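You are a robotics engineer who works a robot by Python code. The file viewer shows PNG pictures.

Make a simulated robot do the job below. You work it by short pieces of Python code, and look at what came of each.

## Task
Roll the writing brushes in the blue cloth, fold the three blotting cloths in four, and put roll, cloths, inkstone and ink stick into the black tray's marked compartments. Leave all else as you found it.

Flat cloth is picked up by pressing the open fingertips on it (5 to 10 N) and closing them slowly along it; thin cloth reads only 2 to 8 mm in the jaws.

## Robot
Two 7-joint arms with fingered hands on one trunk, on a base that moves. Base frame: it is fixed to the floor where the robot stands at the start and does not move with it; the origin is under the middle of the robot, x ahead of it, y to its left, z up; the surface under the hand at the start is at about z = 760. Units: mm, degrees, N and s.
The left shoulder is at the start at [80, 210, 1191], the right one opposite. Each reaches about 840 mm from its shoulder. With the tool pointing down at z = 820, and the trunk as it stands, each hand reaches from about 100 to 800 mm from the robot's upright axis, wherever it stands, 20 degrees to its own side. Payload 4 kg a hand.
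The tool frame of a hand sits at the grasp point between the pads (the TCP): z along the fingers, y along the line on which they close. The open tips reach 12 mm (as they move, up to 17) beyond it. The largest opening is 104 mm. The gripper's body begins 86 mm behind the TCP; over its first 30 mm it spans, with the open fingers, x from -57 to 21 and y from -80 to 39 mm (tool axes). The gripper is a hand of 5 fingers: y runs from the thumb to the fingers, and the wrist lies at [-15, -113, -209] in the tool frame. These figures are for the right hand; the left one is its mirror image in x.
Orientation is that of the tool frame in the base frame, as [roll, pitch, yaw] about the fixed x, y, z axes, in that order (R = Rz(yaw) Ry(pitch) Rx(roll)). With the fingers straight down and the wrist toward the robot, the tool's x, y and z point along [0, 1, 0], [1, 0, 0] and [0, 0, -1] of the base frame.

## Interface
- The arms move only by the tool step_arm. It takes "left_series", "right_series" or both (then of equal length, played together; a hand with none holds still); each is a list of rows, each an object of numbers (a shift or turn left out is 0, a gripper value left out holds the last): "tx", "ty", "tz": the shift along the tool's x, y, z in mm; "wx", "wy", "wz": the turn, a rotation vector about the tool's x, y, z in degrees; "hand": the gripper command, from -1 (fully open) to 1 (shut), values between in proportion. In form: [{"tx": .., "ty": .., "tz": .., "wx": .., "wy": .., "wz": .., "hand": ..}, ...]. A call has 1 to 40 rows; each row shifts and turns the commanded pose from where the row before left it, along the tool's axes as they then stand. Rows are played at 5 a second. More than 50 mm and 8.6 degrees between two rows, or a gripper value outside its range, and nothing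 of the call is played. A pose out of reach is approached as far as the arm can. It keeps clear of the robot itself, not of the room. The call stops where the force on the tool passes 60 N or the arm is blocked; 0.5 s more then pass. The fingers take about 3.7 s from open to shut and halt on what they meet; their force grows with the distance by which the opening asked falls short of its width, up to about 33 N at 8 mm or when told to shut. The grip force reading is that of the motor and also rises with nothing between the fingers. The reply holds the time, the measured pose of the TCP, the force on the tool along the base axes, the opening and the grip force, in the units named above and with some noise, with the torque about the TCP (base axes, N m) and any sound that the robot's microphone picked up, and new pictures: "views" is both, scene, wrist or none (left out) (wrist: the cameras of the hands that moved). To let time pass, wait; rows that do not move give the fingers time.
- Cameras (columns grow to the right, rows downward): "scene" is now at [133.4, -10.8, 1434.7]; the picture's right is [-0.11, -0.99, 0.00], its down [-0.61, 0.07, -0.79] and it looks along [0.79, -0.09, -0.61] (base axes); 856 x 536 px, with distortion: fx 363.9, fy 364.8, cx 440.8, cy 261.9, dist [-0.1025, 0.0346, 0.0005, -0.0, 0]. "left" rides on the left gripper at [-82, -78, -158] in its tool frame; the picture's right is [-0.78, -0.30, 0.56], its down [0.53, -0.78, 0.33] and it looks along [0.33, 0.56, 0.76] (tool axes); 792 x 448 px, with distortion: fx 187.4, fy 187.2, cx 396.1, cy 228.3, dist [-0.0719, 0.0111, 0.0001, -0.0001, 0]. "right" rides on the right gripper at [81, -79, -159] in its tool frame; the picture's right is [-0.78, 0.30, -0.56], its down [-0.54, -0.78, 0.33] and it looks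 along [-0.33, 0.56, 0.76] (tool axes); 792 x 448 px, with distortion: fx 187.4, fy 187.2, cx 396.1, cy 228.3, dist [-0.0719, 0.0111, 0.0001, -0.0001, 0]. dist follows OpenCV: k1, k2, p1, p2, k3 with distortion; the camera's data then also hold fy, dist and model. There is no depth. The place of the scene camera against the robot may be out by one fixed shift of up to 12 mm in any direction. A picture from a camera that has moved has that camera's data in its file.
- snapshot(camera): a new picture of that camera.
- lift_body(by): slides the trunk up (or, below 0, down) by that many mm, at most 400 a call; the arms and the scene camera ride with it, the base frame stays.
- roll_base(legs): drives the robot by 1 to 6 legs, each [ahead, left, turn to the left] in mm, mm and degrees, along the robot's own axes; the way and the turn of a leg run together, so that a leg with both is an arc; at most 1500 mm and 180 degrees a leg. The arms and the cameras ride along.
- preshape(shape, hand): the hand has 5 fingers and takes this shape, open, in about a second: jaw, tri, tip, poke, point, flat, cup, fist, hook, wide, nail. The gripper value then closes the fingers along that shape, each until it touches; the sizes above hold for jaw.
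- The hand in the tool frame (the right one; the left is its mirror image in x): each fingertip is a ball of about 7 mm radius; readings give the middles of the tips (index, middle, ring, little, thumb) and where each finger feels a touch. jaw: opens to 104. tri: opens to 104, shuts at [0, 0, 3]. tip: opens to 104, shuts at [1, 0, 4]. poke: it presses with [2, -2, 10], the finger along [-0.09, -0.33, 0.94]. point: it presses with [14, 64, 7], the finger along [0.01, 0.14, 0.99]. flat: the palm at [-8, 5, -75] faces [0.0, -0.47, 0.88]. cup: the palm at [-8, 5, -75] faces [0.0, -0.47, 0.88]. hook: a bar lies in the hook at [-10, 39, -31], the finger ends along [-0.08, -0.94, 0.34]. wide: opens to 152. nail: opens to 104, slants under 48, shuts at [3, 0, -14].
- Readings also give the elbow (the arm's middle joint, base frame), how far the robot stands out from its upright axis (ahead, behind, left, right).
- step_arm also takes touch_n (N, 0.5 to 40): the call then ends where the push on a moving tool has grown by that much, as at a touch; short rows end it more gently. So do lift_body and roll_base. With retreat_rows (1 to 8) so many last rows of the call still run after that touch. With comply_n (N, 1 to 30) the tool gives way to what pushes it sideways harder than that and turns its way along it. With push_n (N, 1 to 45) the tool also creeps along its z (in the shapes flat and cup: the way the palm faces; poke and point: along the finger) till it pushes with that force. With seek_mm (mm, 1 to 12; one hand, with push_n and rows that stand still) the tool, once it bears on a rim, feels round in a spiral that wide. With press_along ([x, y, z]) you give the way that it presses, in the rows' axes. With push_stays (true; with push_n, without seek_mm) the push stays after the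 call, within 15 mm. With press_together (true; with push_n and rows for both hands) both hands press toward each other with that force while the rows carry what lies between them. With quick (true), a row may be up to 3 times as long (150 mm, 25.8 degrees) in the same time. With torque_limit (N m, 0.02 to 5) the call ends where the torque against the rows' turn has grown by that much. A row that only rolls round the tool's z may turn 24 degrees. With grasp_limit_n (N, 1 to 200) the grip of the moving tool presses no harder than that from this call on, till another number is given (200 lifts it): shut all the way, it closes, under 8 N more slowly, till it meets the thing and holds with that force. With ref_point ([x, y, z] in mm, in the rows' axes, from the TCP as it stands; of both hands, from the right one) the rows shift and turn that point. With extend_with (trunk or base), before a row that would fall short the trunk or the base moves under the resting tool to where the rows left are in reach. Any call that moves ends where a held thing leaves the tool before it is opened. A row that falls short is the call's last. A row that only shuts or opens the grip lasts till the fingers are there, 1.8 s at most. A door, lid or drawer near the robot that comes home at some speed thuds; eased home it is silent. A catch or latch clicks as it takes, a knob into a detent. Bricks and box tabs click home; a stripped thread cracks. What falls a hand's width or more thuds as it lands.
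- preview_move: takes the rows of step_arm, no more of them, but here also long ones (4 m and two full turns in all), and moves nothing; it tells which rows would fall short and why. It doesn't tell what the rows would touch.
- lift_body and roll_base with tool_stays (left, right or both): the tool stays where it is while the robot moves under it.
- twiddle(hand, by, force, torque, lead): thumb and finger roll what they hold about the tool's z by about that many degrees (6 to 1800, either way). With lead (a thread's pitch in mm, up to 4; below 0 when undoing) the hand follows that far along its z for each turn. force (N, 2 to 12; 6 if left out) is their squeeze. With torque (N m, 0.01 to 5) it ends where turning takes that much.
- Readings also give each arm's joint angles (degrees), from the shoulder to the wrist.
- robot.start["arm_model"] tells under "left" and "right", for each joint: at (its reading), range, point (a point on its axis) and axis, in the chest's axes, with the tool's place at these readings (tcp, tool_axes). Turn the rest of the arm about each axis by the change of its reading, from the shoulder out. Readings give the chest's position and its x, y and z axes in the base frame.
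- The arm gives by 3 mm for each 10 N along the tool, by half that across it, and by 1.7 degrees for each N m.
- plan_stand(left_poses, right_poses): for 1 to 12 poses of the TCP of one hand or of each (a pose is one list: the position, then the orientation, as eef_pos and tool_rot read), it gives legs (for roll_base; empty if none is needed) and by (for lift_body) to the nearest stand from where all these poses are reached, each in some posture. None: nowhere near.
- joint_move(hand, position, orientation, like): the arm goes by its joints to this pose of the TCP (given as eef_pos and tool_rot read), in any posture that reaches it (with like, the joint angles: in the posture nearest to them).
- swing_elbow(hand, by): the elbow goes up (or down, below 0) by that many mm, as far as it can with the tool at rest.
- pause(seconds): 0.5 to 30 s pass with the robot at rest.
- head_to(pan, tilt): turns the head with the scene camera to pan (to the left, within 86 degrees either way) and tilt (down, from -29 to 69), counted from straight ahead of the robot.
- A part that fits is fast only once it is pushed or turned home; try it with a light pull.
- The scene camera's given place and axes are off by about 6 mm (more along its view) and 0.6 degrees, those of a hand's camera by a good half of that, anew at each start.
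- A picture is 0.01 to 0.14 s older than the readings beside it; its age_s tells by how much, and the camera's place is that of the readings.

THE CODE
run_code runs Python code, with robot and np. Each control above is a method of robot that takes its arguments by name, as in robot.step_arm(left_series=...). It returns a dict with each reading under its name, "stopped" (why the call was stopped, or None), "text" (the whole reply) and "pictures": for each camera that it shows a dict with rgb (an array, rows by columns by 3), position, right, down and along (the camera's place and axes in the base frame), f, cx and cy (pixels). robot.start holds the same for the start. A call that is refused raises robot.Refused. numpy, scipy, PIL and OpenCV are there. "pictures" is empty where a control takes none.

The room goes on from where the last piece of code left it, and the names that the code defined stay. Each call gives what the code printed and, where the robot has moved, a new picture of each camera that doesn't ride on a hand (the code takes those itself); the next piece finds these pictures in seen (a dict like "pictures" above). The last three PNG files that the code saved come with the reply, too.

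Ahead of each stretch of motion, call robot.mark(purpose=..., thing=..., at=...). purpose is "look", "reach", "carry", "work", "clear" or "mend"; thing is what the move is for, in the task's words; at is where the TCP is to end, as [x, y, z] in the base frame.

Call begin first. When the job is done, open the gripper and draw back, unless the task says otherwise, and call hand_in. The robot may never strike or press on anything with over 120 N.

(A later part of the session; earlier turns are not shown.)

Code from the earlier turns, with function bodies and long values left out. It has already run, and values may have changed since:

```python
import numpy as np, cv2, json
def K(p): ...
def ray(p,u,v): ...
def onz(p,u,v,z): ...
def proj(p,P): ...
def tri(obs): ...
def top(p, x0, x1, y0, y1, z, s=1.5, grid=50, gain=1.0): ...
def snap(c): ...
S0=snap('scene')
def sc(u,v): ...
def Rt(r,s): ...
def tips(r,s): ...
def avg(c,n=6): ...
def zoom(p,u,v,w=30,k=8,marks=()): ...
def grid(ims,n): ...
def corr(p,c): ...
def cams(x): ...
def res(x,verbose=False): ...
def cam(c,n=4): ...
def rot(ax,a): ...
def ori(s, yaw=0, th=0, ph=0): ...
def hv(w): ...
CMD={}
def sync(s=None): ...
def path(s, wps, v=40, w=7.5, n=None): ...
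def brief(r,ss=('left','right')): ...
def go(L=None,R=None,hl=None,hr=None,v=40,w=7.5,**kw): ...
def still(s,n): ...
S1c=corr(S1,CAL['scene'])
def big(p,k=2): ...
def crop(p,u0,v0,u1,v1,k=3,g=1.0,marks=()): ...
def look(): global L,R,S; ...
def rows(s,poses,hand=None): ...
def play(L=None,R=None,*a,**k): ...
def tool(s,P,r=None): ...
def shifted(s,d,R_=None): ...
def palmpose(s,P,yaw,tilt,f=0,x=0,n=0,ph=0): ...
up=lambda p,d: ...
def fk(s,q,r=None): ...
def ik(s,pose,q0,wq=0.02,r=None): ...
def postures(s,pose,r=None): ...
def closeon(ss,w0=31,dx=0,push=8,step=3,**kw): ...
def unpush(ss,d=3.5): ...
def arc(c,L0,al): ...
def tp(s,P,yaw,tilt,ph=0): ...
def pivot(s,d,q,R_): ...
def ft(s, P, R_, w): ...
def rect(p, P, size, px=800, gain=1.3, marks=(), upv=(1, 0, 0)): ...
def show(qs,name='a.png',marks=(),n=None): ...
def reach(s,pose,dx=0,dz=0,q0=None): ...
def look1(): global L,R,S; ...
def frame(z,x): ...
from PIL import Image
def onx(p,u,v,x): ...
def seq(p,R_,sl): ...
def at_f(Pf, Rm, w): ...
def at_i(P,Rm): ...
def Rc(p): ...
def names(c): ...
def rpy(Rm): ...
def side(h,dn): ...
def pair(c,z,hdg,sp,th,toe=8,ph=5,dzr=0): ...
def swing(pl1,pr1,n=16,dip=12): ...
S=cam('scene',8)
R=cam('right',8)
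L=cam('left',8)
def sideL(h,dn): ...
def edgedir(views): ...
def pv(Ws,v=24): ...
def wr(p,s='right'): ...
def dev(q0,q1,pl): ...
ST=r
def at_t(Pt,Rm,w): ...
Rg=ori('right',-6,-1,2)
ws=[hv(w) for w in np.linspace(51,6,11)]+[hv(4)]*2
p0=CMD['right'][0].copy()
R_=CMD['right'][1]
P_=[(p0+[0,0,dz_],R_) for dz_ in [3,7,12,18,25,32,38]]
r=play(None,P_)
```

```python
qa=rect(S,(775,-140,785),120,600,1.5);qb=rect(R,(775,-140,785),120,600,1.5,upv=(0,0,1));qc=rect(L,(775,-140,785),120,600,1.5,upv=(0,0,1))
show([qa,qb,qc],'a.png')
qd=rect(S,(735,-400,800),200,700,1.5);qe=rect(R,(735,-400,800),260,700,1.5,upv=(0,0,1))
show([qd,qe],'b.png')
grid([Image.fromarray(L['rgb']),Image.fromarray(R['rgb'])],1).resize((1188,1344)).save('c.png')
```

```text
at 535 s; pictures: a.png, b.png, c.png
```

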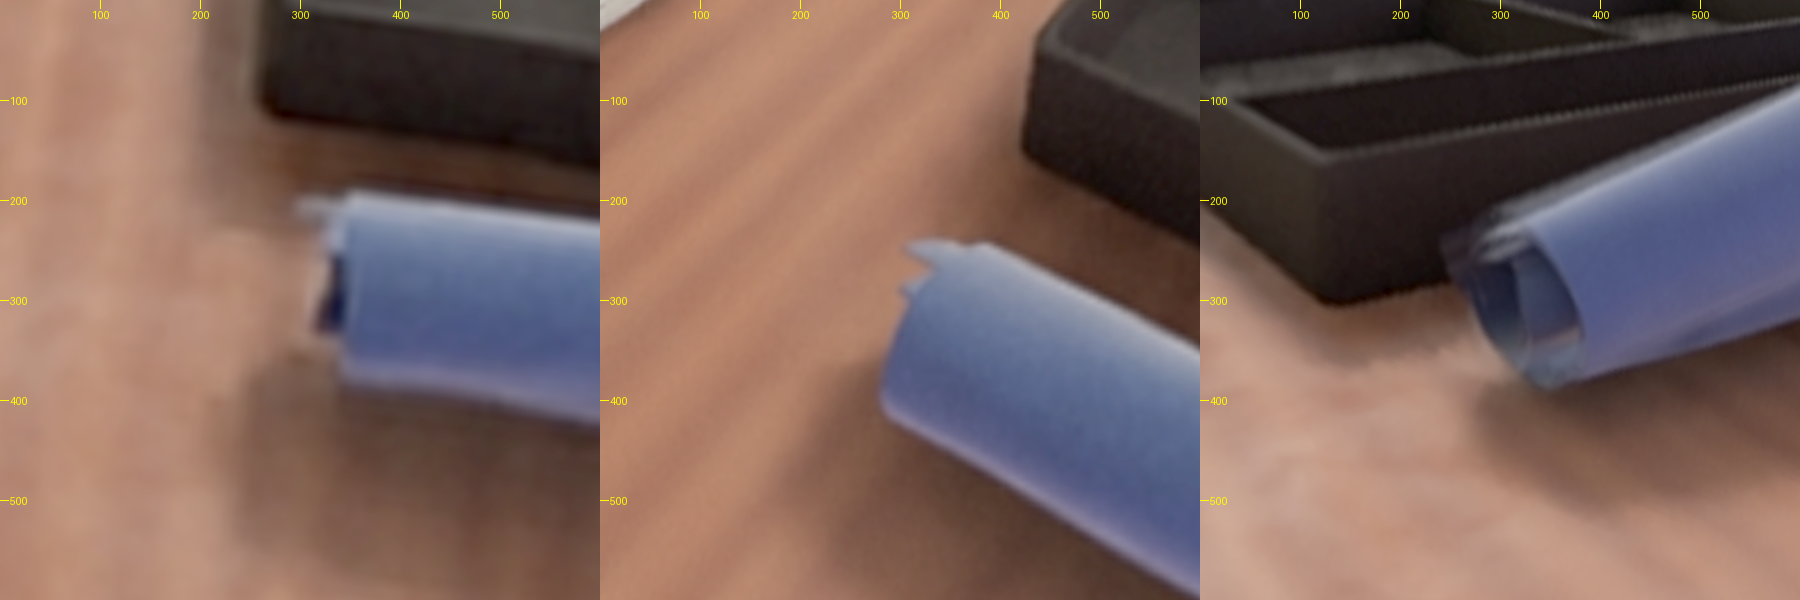

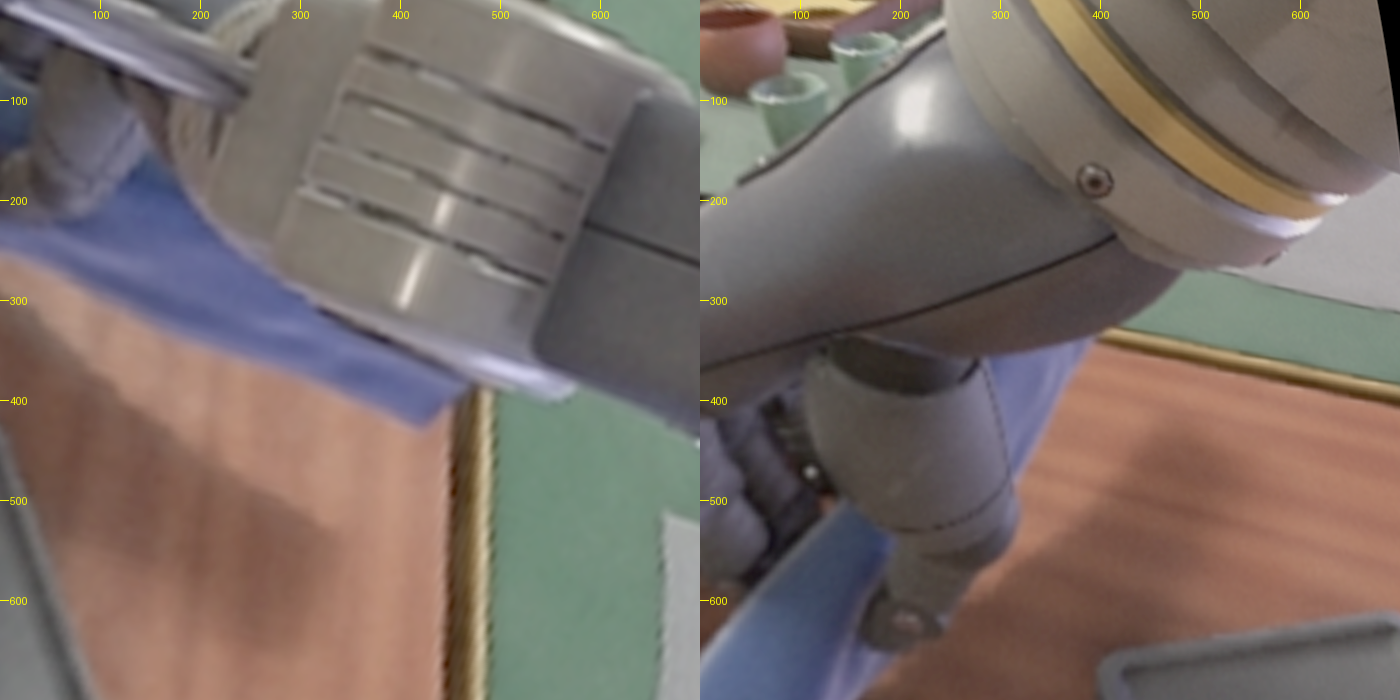

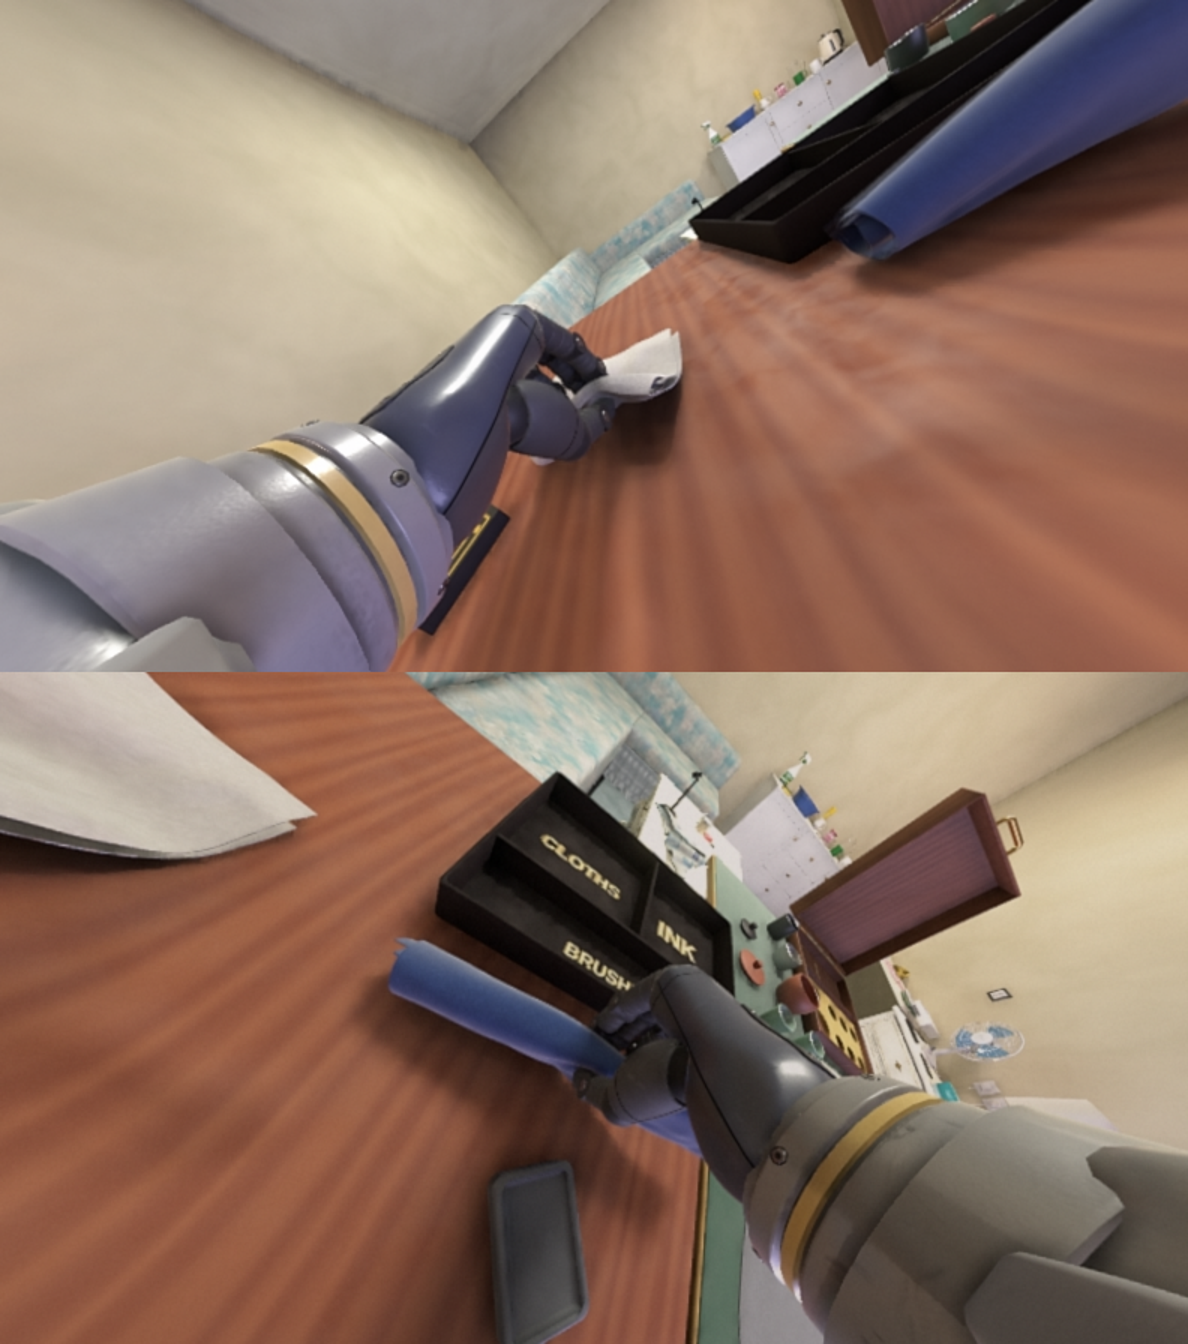

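```python
print(tri([(qa,297,207),(qb,305,247),(qc,243,237)]))
print(tri([(qa,297,207),(qb,305,247)]))
print(tri([(qa,345,380),(qb,285,410),(qc,378,375)]))
for zz_ in (762,766,770,774,778): print(zz_,onz(qc,350,388,zz_).round())
for zz_ in (790,800,810,820,830): print(zz_,onz(qd,425,427,zz_).round())
```

```text
(array([ 785.70297201, -136.20855453,  795.49875974]), [3.5, 4.7, 2.2])
(array([ 782.54015489, -137.42412722,  799.14594939]), [3.9, 3.9])
(array([ 759.59903507, -148.68293588,  774.32047125]), [4.4, 2.8, 2.1])
762 [ 774. -152.  762.]
766 [ 768. -147.  766.]
770 [ 762. -143.  770.]
774 [ 756. -138.  774.]
778 [ 750. -134.  778.]
790 [ 724. -432.  790.]
800 [ 717. -426.  800.]
810 [ 711. -419.  810.]
820 [ 704. -412.  820.]
830 [ 698. -405.  830.]
at 535 s; pictures: none, as the robot has not moved
```

```python
Rm_=ori('right',-4,-1,7);Rp_=ori('right',-1.2,1,9)
r=go(R=[((760,-285,850),Rm_),((820,-292,868),Rp_),((880,-298,858),Rp_),((889,-299,838),Rp_)],v=16,w=3)
print(tips(r,'right').round(1))
look()
show([rect(R,(885,-260,815),300,800,1.7,upv=(0,0,1)),rect(L,(885,-280,815),260,800,1.7,upv=(0,0,1))],'a.png')
show([rect(S,(885,-300,815),380,900,1.7)],'b.png')
```

```text
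t 539.2 stopped: None
  right [889.0, -299.0, 837.1] [-179.3, -9.1, 88.8] F [0.9, -0.2, -0.1] open 15.2 grip 12.2 j [39, 86, -118, 58, 94, -27, 28] elb [525.0, -442.0, 1180.0]
  | right_touch: [[7.3, 10.7, 3.2], -, -, -, -]
  | right joints allow a turn about the tool's z of: [90.0, 0.0]
[[ 904.5 -292.3  833.9]
 [ 902.9 -309.3  833. ]
 [ 901.1 -325.1  832.8]
 [ 901.1 -343.3  841.7]
 [ 879.  -298.1  836. ]]
at 539 s; pictures: scene, a.png, b.png
```

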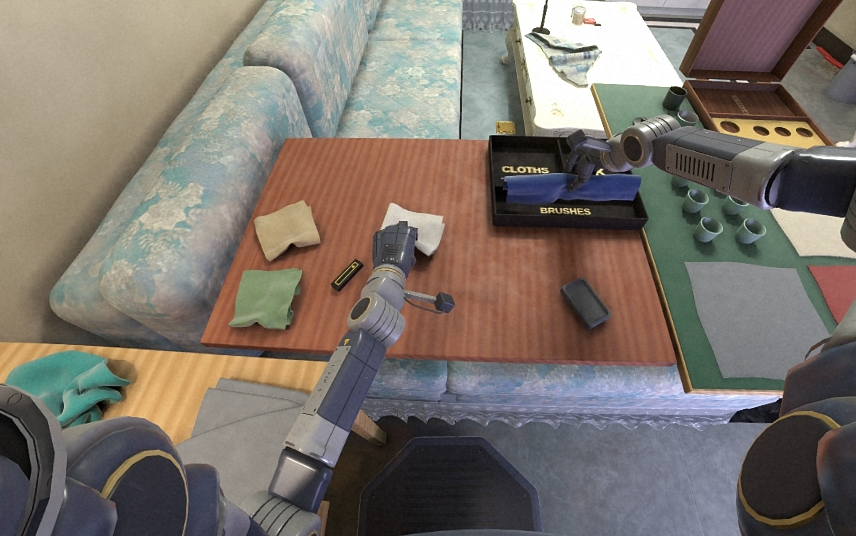

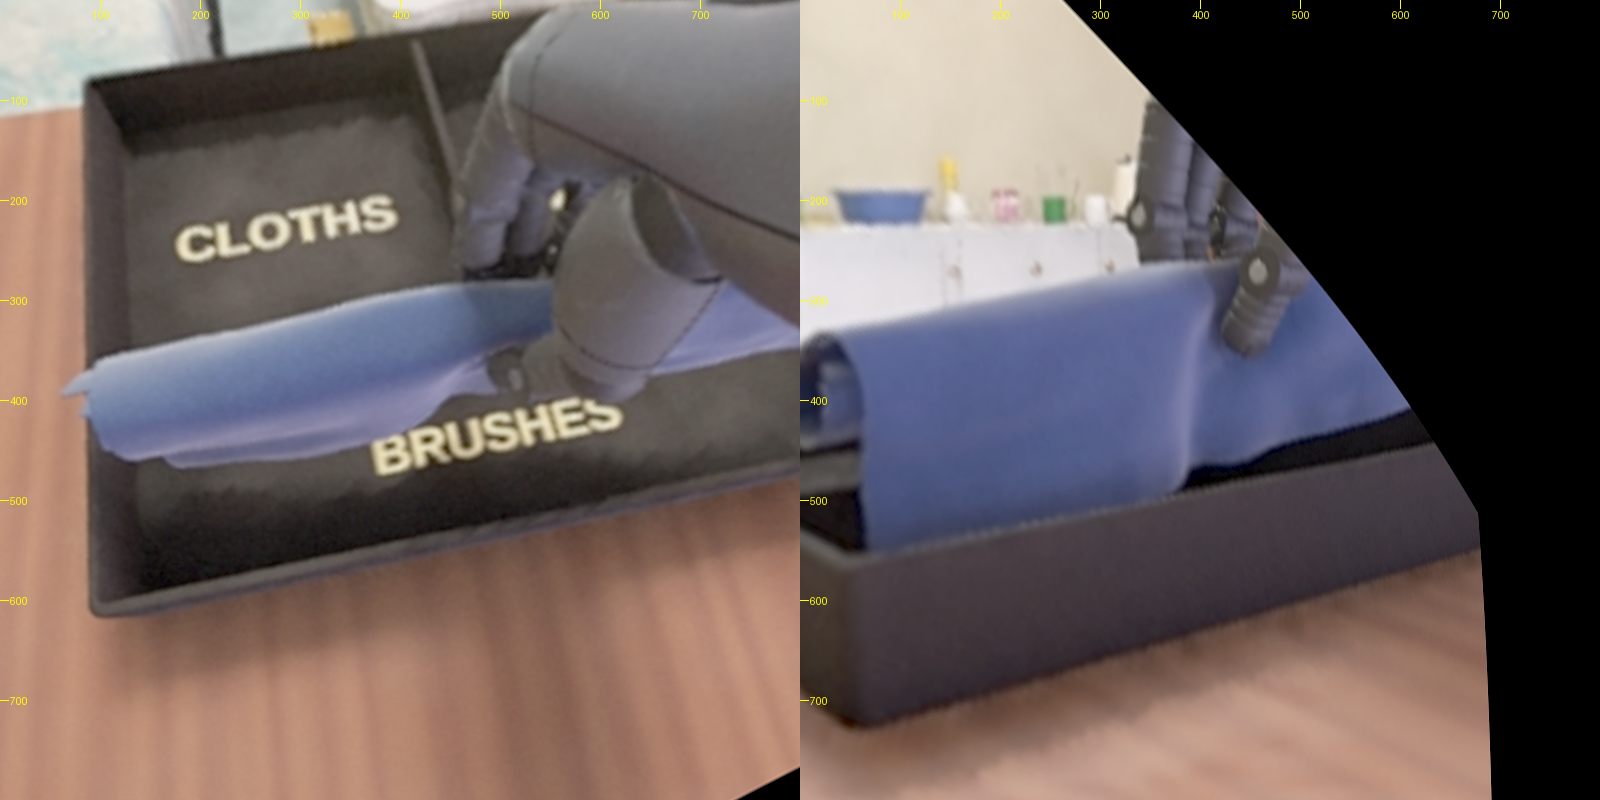

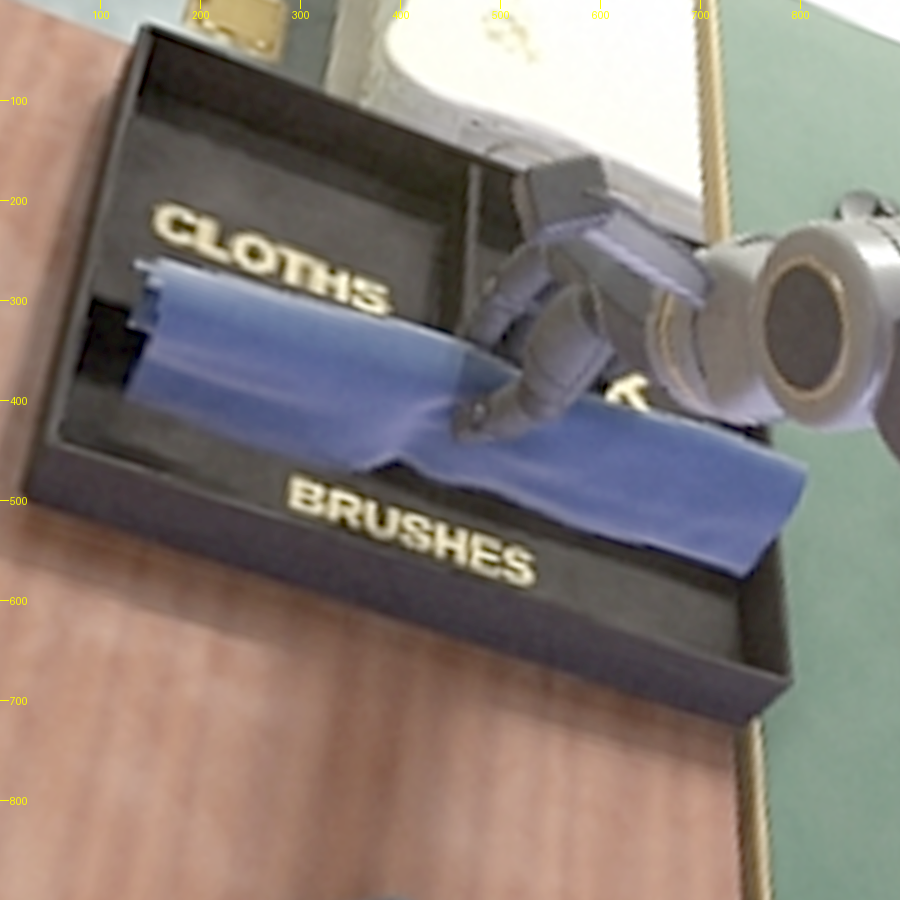

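```python
qS=rect(S,(885,-300,815),380,900,1.7);qR=rect(R,(885,-260,815),300,800,1.7,upv=(0,0,1));qL=rect(L,(885,-220,815),260,800,1.7,upv=(0,0,1))
print('left tip',tri([(qS,135,263),(qR,62,392)]))
print('flap left corner',tri([(qS,125,398),(qR,170,465)]))
print('flap notch',tri([(qS,398,458),(qR,455,395)]))
for zz_ in (785,795,805,815): print(zz_,onz(qS,745,573,zz_).round(),onz(qS,125,398,zz_).round())
for zz_ in (830,840,850,860): print(zz_,onz(qS,805,470,zz_).round())
print('tray corners',onz(qS,50,440,800).round(),onz(qS,790,682,800).round(),onz(qR,92,612,800).round(),onz(qR,85,80,800).round(),onz(qS,143,25,800).round())
show([qL],'a.png',marks=[(880,-155,790),(880,-155,800),(880,-155,830),(895,-155,830),(895,-150,840)])
print(tri([(qS,472,165),(qR,415,42)]))
```

```text
left tip (array([ 906.76773933, -150.02820616,  839.56745368]), [0.7, 0.7])
flap left corner (array([ 889.48715015, -165.24994582,  784.5530668 ]), [2.4, 2.4])
flap notch (array([ 887.65147614, -284.03776072,  797.67653059]), [0.1, 0.1])
785 [ 895. -466.  785.] [ 887. -166.  785.]
795 [ 885. -459.  795.] [ 877. -164.  795.]
805 [ 876. -451.  805.] [ 868. -162.  805.]
815 [ 867. -444.  815.] [ 859. -159.  815.]
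830 [ 925. -474.  830.]
840 [ 915. -466.  840.]
850 [ 904. -458.  850.]
860 [ 894. -450.  860.]
tray corners [ 841. -136.  800.] [ 827. -472.  800.] [ 840. -136.  800.] [1101. -148.  800.] [1104. -146.  800.]
(array([1099.22474296, -323.33637124,  791.1522861 ]), [1.4, 1.4])
at 539 s; pictures: a.png
```

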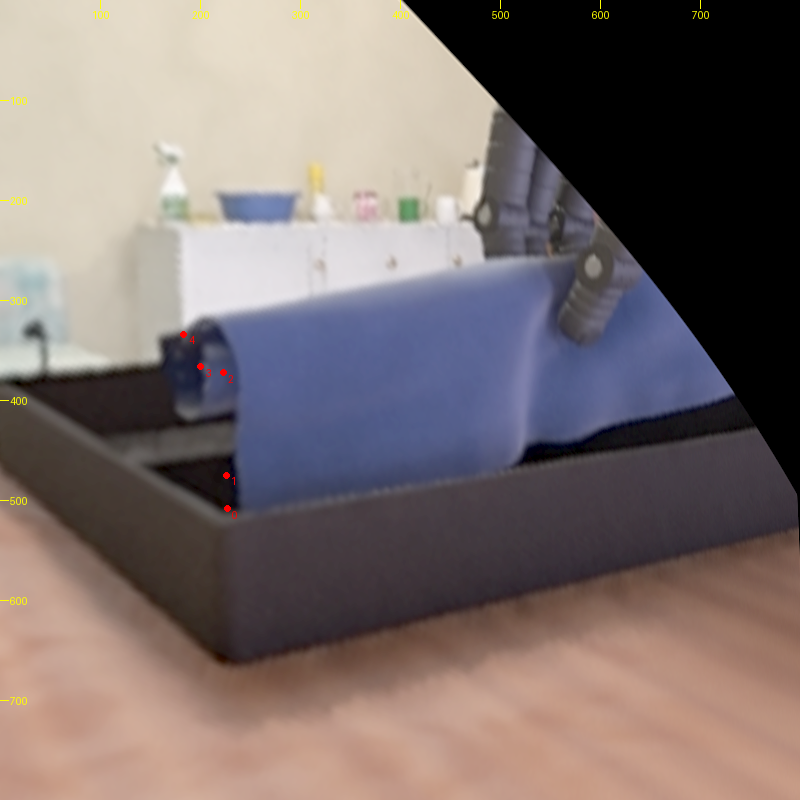

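```python
Rq_=ori('right',-1.2,2,10.5)
r=go(R=[((898,-299,823),Rq_),((892,-299,806),Rq_),((875,-299,789),Rq_)],v=8,w=2,touch_n=7)
print(tips(r,'right').round(1))
look()
show([rect(R,(880,-240,785),300,800,1.7,upv=(0,0,1)),rect(L,(880,-250,795),260,800,1.7,upv=(0,0,1))],'a.png')
show([rect(S,(880,-300,790),380,900,1.7)],'b.png')
```

```text
t 542.2 stopped: None
  right [874.6, -299.1, 787.6] [-178.0, -10.5, 88.5] F [1.2, 0.9, -0.9] open 13.6 grip 12.0 j [39, 80, -120, 55, 94, -24, 25] elb [522.0, -440.0, 1148.0]
  | right_touch: [[8.8, 10.3, -2.0], -, -, -, -]
  | right joints allow a turn about the tool's z of: [0.0, 0.0]
[[ 888.7 -292.2  785.2]
 [ 887.4 -309.1  781.6]
 [ 884.1 -325.4  782.1]
 [ 886.2 -343.   791.1]
 [ 867.5 -297.7  787.5]]
at 543 s; pictures: scene, a.png, b.png
```

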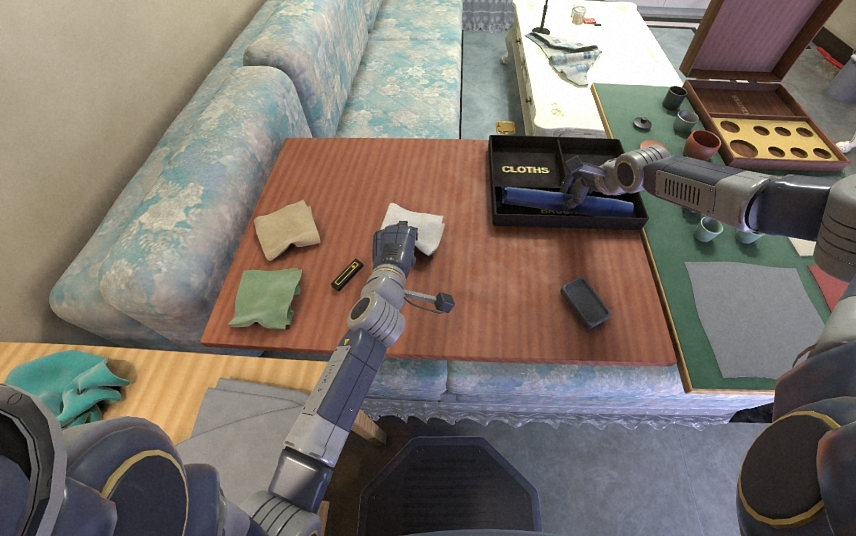

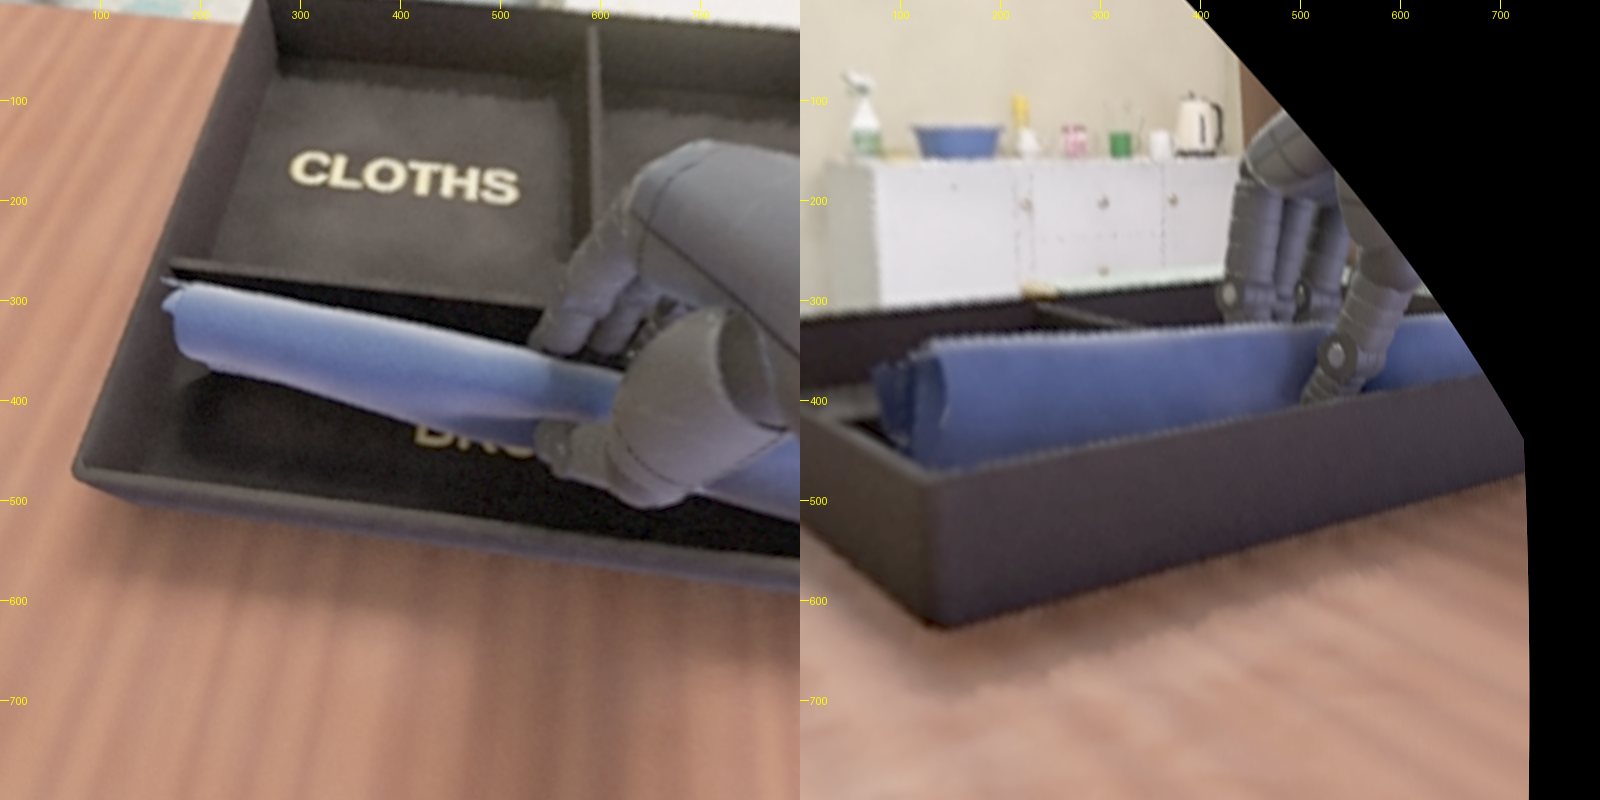

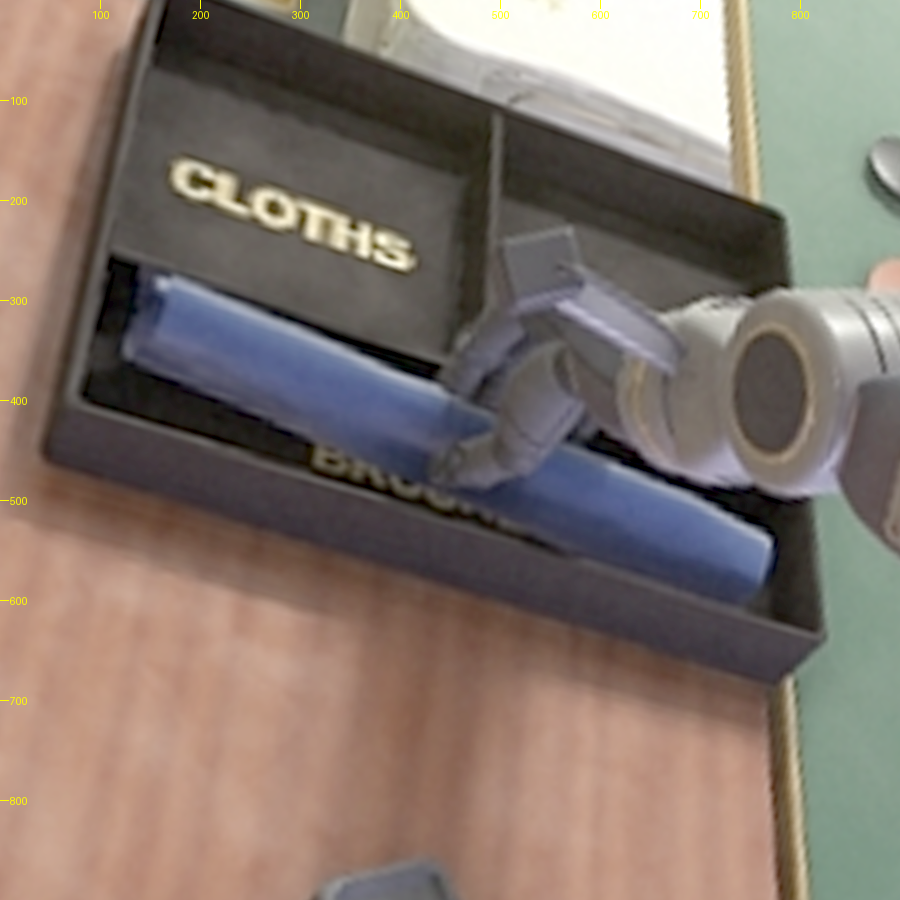

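```python
Rq2=ori('right',-1.2,3,8)
r=go(R=[((869,-299,781),Rq2)],v=4,w=1.5,touch_n=6)
robot.mark(purpose='clear',thing='roll of writing brushes',at=[800,-330,900])
p0=CMD['right'][0].copy();R_=CMD['right'][1]
ws=[hv(w) for w in [17,22,27,32,37,38,38,38,40,42]]
P_=[(p0+d_,R_) for d_ in np.array([[1.5,0,0],[3.5,0,0],[5.5,0,0.5],[7,0,1],[8,0,2],[8,0,5],[8,0,12],[8,0,24],[8,0,40],[7,0,55]])]
r=play(None,P_,None,ws)
look()
show([rect(R,(880,-240,780),300,800,1.7,upv=(0,0,1)),rect(L,(880,-250,795),260,800,1.7,upv=(0,0,1))],'a.png')
show([rect(S,(880,-300,780),380,900,1.7)],'b.png')
```

```text
t 543.9 stopped: None
  right [870.3, -299.5, 782.8] [-177.4, -7.9, 88.3] F [3.3, 0.9, 3.3] open 12.0 grip 12.5 j [37, 81, -122, 56, 90, -24, 30] elb [528.0, -436.0, 1155.0]
  | right_touch: [[7.6, 9.7, 1.3], -, -, -, [0.6, -2.0, 0.9]]
  | right joints allow a turn about the tool's z of: [0.0, 0.0]
t 546.4 stopped: None
  right [876.8, -298.8, 835.0] [-177.2, -8.0, 88.4] F [1.2, -0.9, 0.2] open 43.8 grip 0.0 j [39, 87, -120, 60, 93, -29, 30] elb [524.0, -442.0, 1187.0]
  | right joints allow a turn about the tool's z of: [90.0, 0.0]
at 546 s; pictures: scene, a.png, b.png
```

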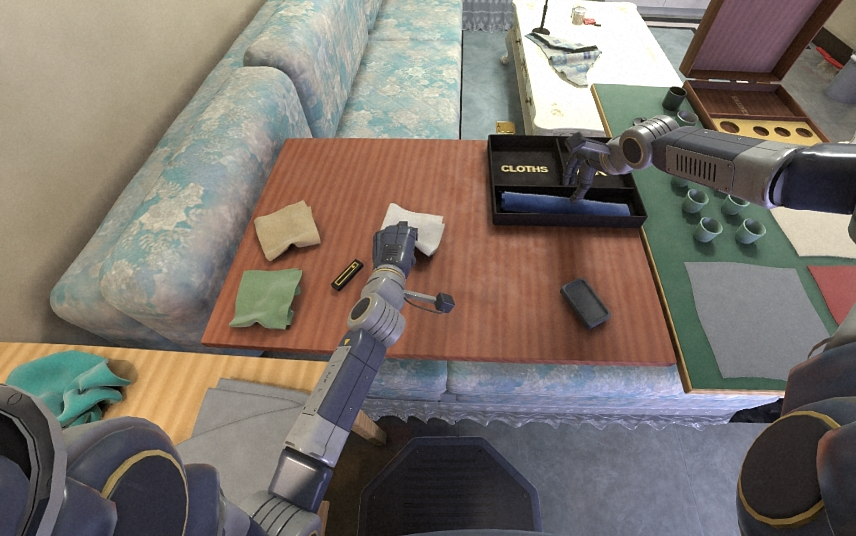

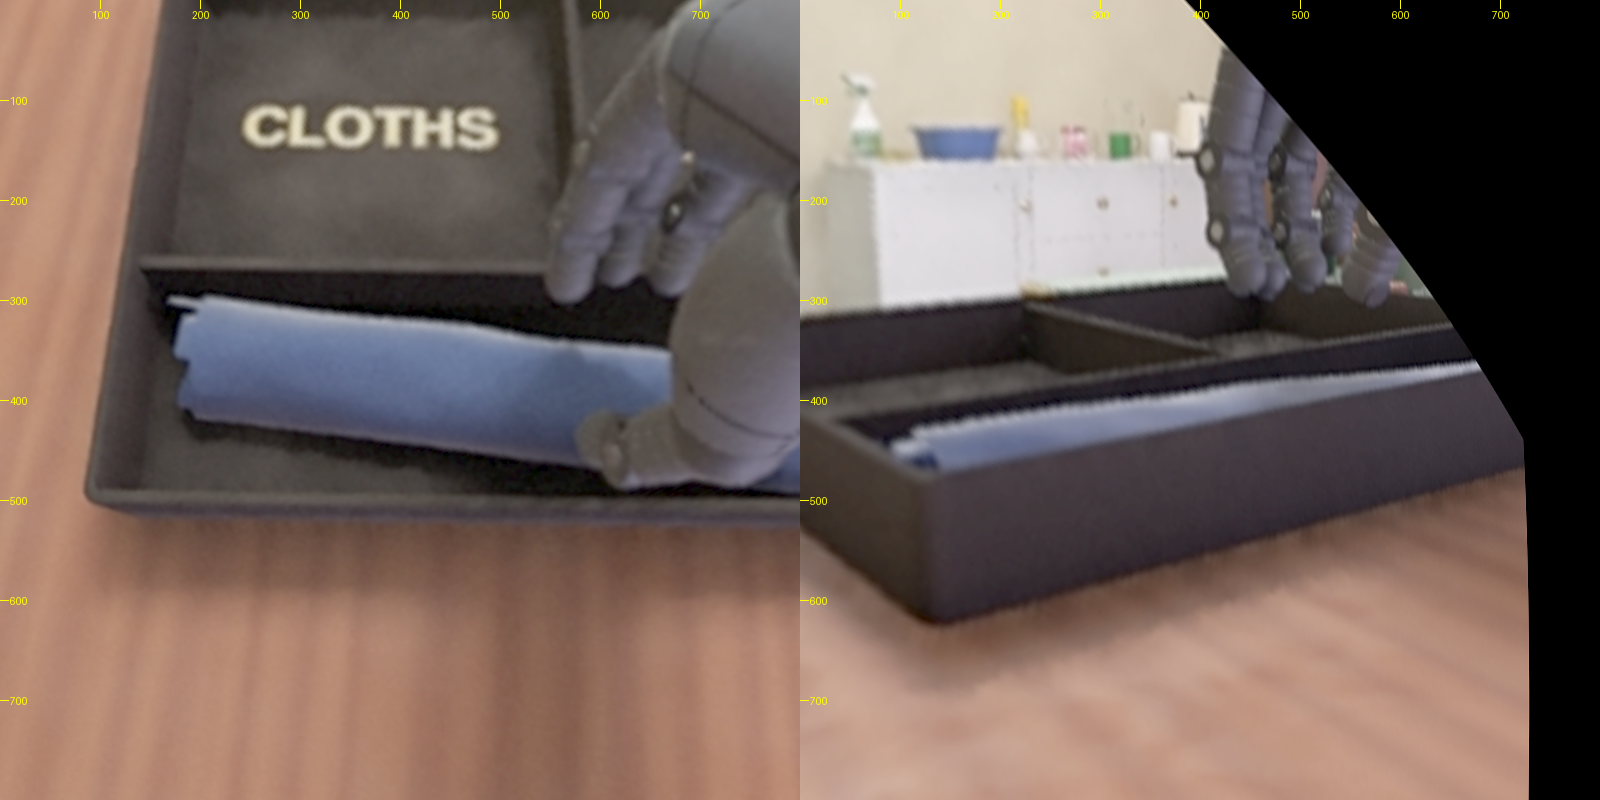

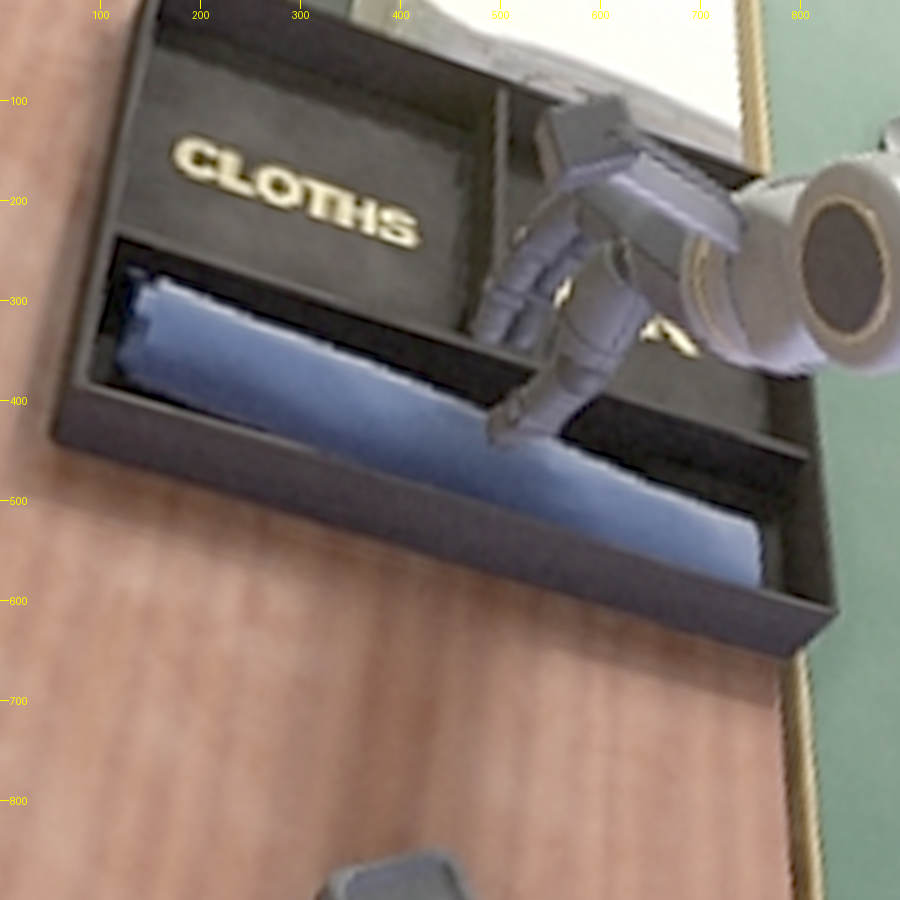

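```python
print(ST['stands out'],ST['robot x, y, heading'])
grid([top(S,100,900,-1100,500,0,0.8,grid=100,gain=1.6),top(S,100,900,-1100,500,762,0.8,grid=100,gain=1.3)],1).save('a.png')
grid([Image.fromarray(S1c['rgb']),Image.fromarray(S0['rgb'])],1).resize((1284,1608)).save('b.png')
print(S1c['position'],S1c['along'],S0['position'])
```

```text
[720.0, 270.0, 290.0, 480.0] [220.7, -31.0, -0.1]
[ 108.20346169   11.84357997 1397.67016523] [ 0.54586415  0.00238384 -0.8378703 ] [ 133.4  -10.8 1434.7]
at 546 s; pictures: a.png, b.png
```

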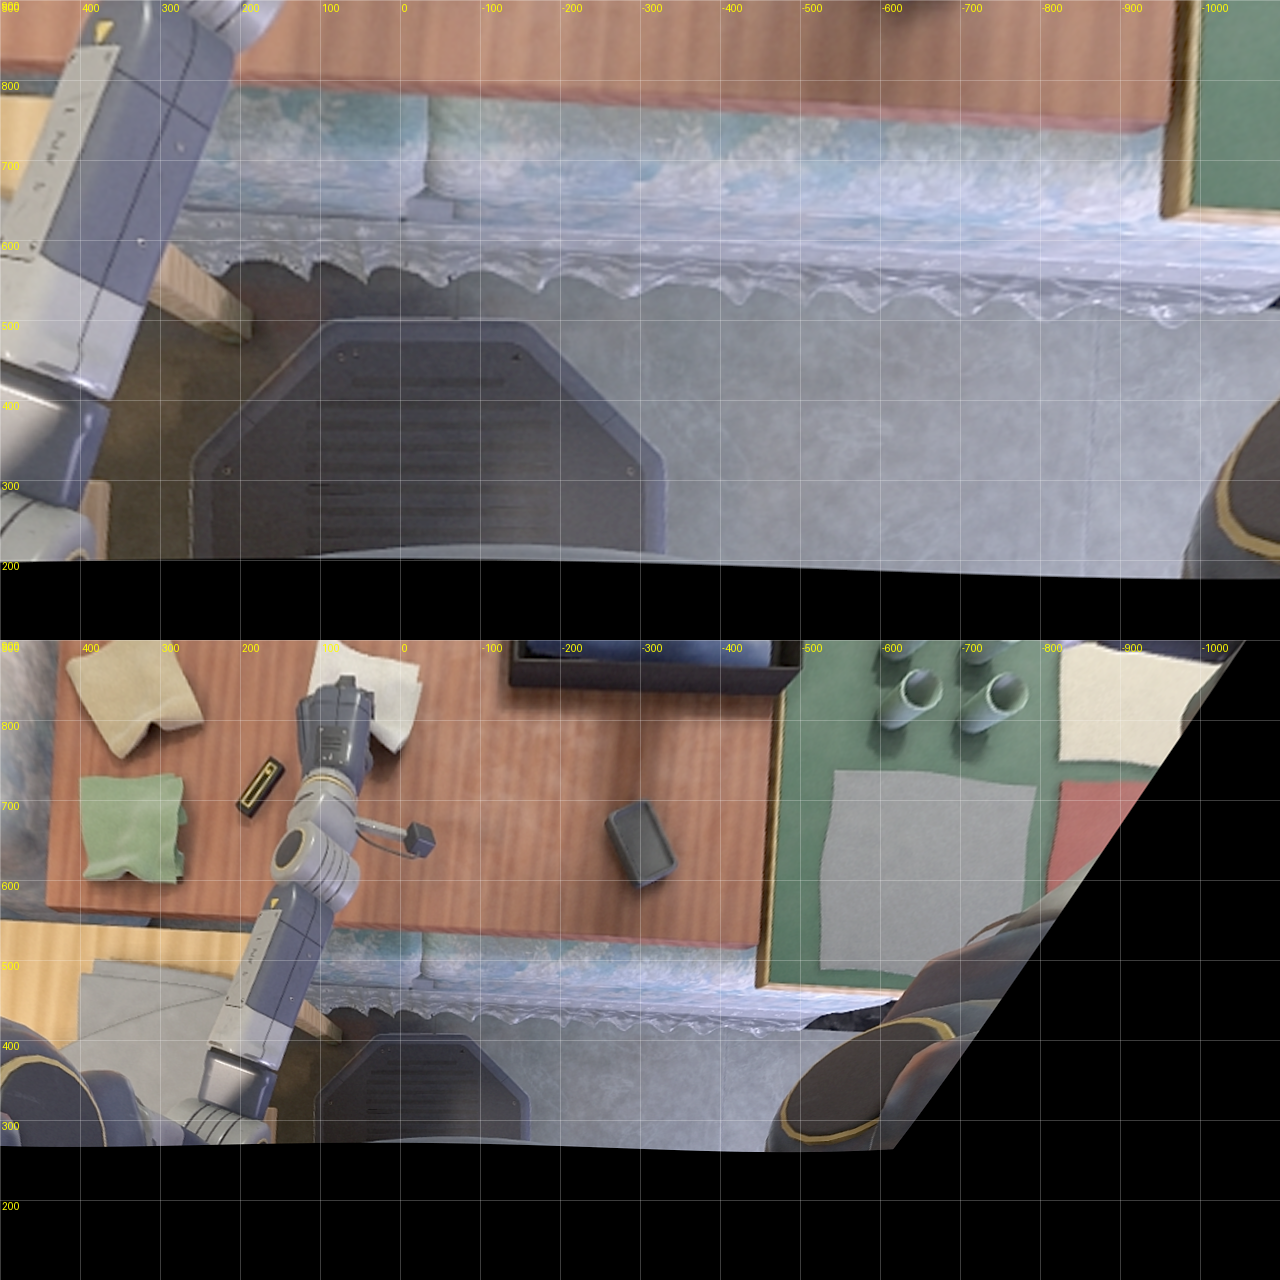

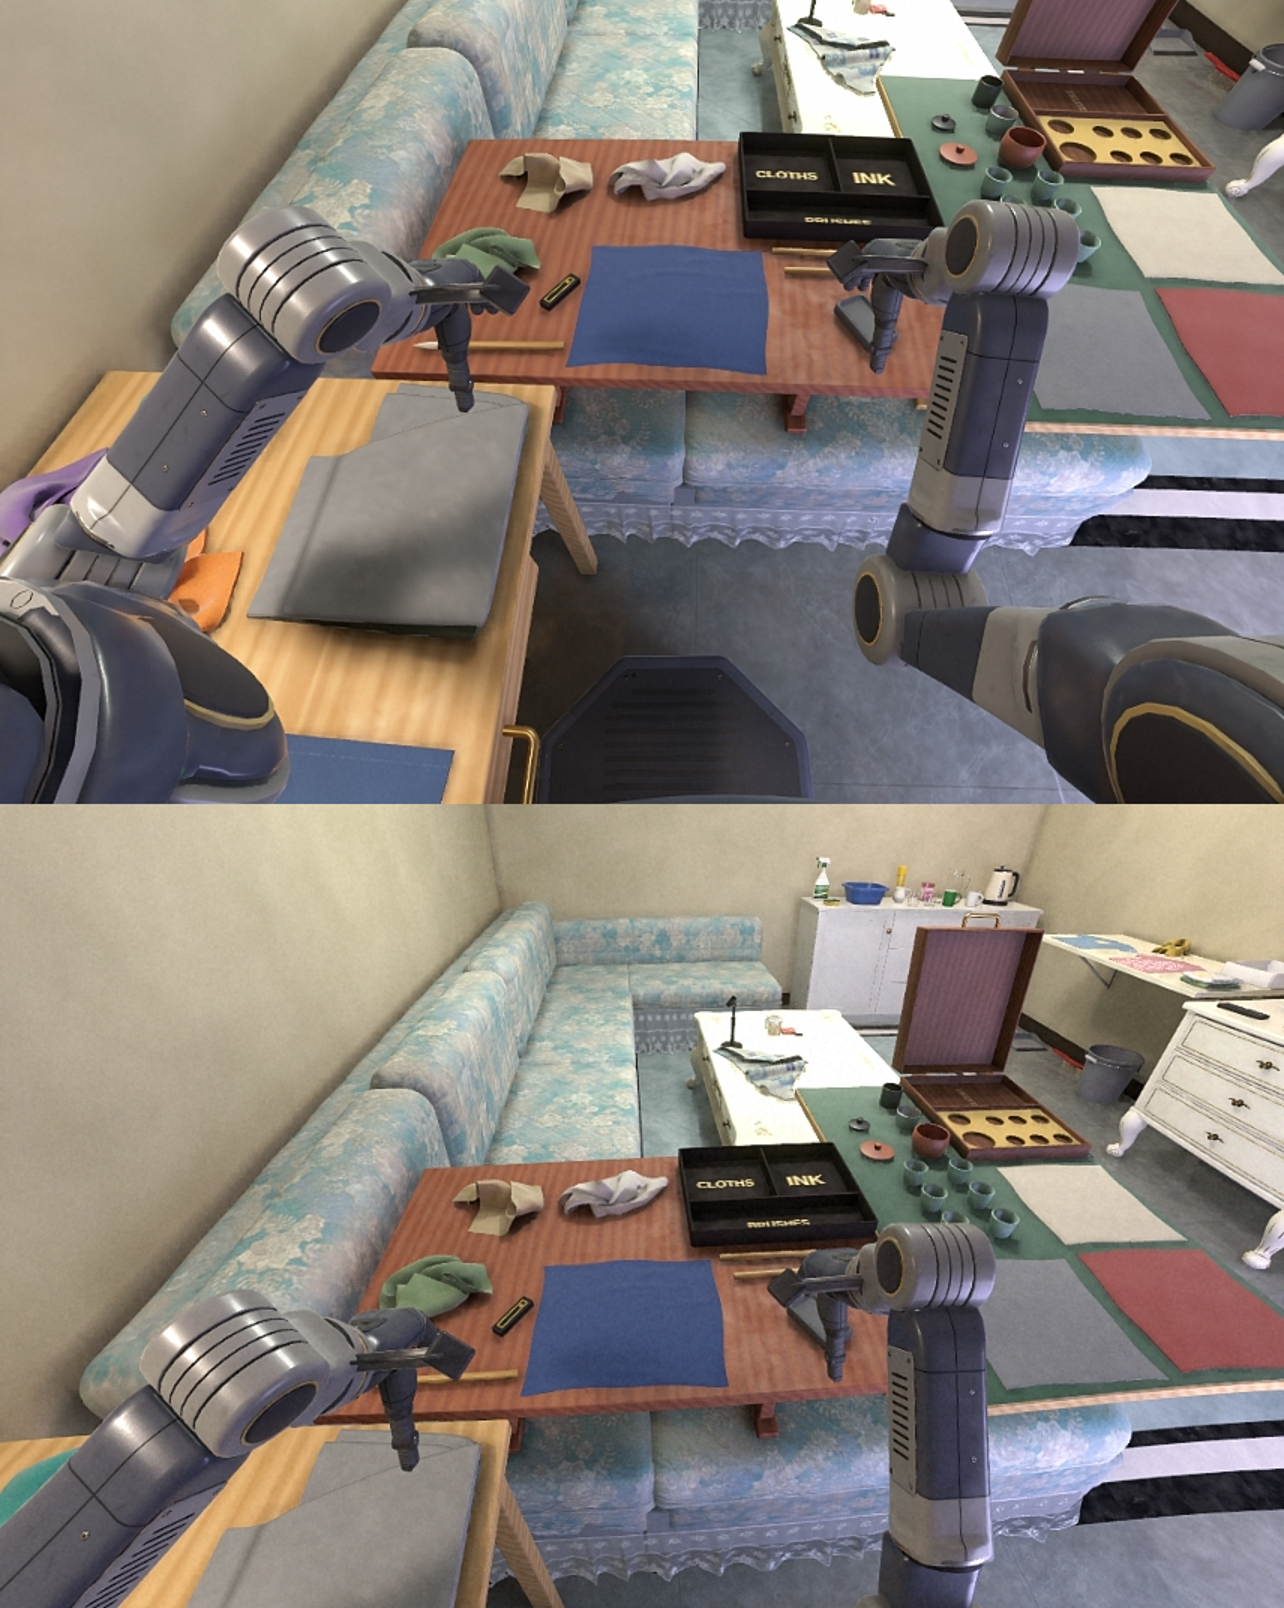

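```python
def reach2(s,pose,dv_,q0):
    rr=dict(ST);rr['chest position']=list(np.array(ST['chest position'])+dv_)
    q,e_=ik(s,(np.array(pose[0],float),pose[1]),np.array(q0,float),r=rr);P=fk(s,q,rr)[2]
    return q.round().astype(int).tolist(),round(float(e_),1),P[3].round().astype(int).tolist()
def chain(s,poses,dv_,q0):
    q=q0
    for P_ in poses:
        a=reach2(s,P_,dv_,q);print(np.round(P_[0]).tolist(),a);q=a[0]
    return q
q=chain('left',[((790,50,880),ori('left',0,-42,2)),((880,65,1030),ori('left',6,-45,2))],[0,0,0],ST['left_joint angles'])
dv_=[0,-300,-100]
print('--')
q=chain('left',[((880,-235,930),ori('left',6,-45,2)),((1080,-232,890),ori('left',6,-48,2)),((980,-232,812),ori('left',6,-35,2)),((900,-200,900),ori('left',6,-30,2)),((800,100,900),ori('left',15,-25,2)),((810,315,775),ori('left',22,-20,2)),((810,315,900),ori('left',22,-35,2)),((700,250,900),ori('left',10,-25,2)),((615,337,775),ori('left',0,-20,2)),((615,337,775),ori('left',10,-10,2)),((716,174,775),ori('left',54,-1,2)),((900,-200,900),ori('left',0,-10,2)),((1000,-360,780),ori('left',-3,-12,2))],dv_,q)
print('--')
q=chain('right',[((800,-280,1020),ori('right',25,-15,5))],[0,0,0],ST['right_joint angles'])
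q=chain('right',[((800,-580,920),ori('right',25,-15,5)),((642,-298,775),ori('right',-67+180,-1,2)),((642,-298,775),ori('right',23,-1,2)),((1020,-410,785),ori('right',-3,-8,2))],dv_,q)
```

```text
[790, 50, 880] ([10, 3, -33, 97, -46, -30, 49], 0.0, [297, 189, 891])
[880, 65, 1030] ([4, 31, -29, 94, -30, -52, 41], 0.0, [443, 197, 926])
--
[880, -235, 930] ([4, 31, -29, 94, -30, -52, 41], 0.0, [443, -103, 826])
[1080, -232, 890] ([-4, 64, -33, 26, -56, -23, 89], 0.1, [566, -131, 947])
[980, -232, 812] ([6, 46, -40, 57, -25, -39, 58], 0.0, [506, -88, 873])
[900, -200, 900] ([16, 43, -40, 87, -7, -63, 38], 0.0, [486, -56, 863])
[800, 100, 900] ([53, 36, -27, 97, 24, -67, -1], 0.0, [394, 14, 840])
[810, 315, 775] ([57, 51, -19, 45, 44, -44, -33], 0.0, [417, 68, 889])
[810, 315, 900] ([60, 50, -16, 63, 46, -45, -31], 0.0, [406, 67, 882])
[700, 250, 900] ([72, 42, -18, 84, 53, -74, -33], 0.0, [354, 58, 857])
[615, 337, 775] ([80, 47, -13, 51, 64, -79, -71], 0.0, [332, 83, 874])
[615, 337, 775] ([79, 46, -17, 60, 51, -77, -53], 0.0, [336, 78, 869])
[716, 174, 775] ([51, 33, -25, 87, -3, -83, 29], 0.0, [388, -3, 829])
[900, -200, 900] ([12, 56, -32, 75, 14, -78, 23], 0.0, [536, -63, 912])
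[1000, -360, 780] ([-19, 75, -35, 5, 10, -34, 34], 0.1, [576, -206, 998])
--
[800, -280, 1020] ([66, 95, -95, 92, 102, -33, -3], 0.0, [404, -524, 1217])
[800, -580, 920] ([66, 95, -95, 92, 102, -33, -3], 0.0, [404, -824, 1119])
[642, -298, 775] ([20, 76, -95, 77, 113, -64, -65], 0.0, [569, -661, 1020])
[642, -298, 775] ([22, 43, -81, 108, 17, -83, 48], 0.0, [480, -635, 868])
[1020, -410, 785] ([-10, 78, -58, 4, 41, -37, 26], 0.6, [591, -509, 1017])
at 546 s; pictures: none, as the robot has not moved
```

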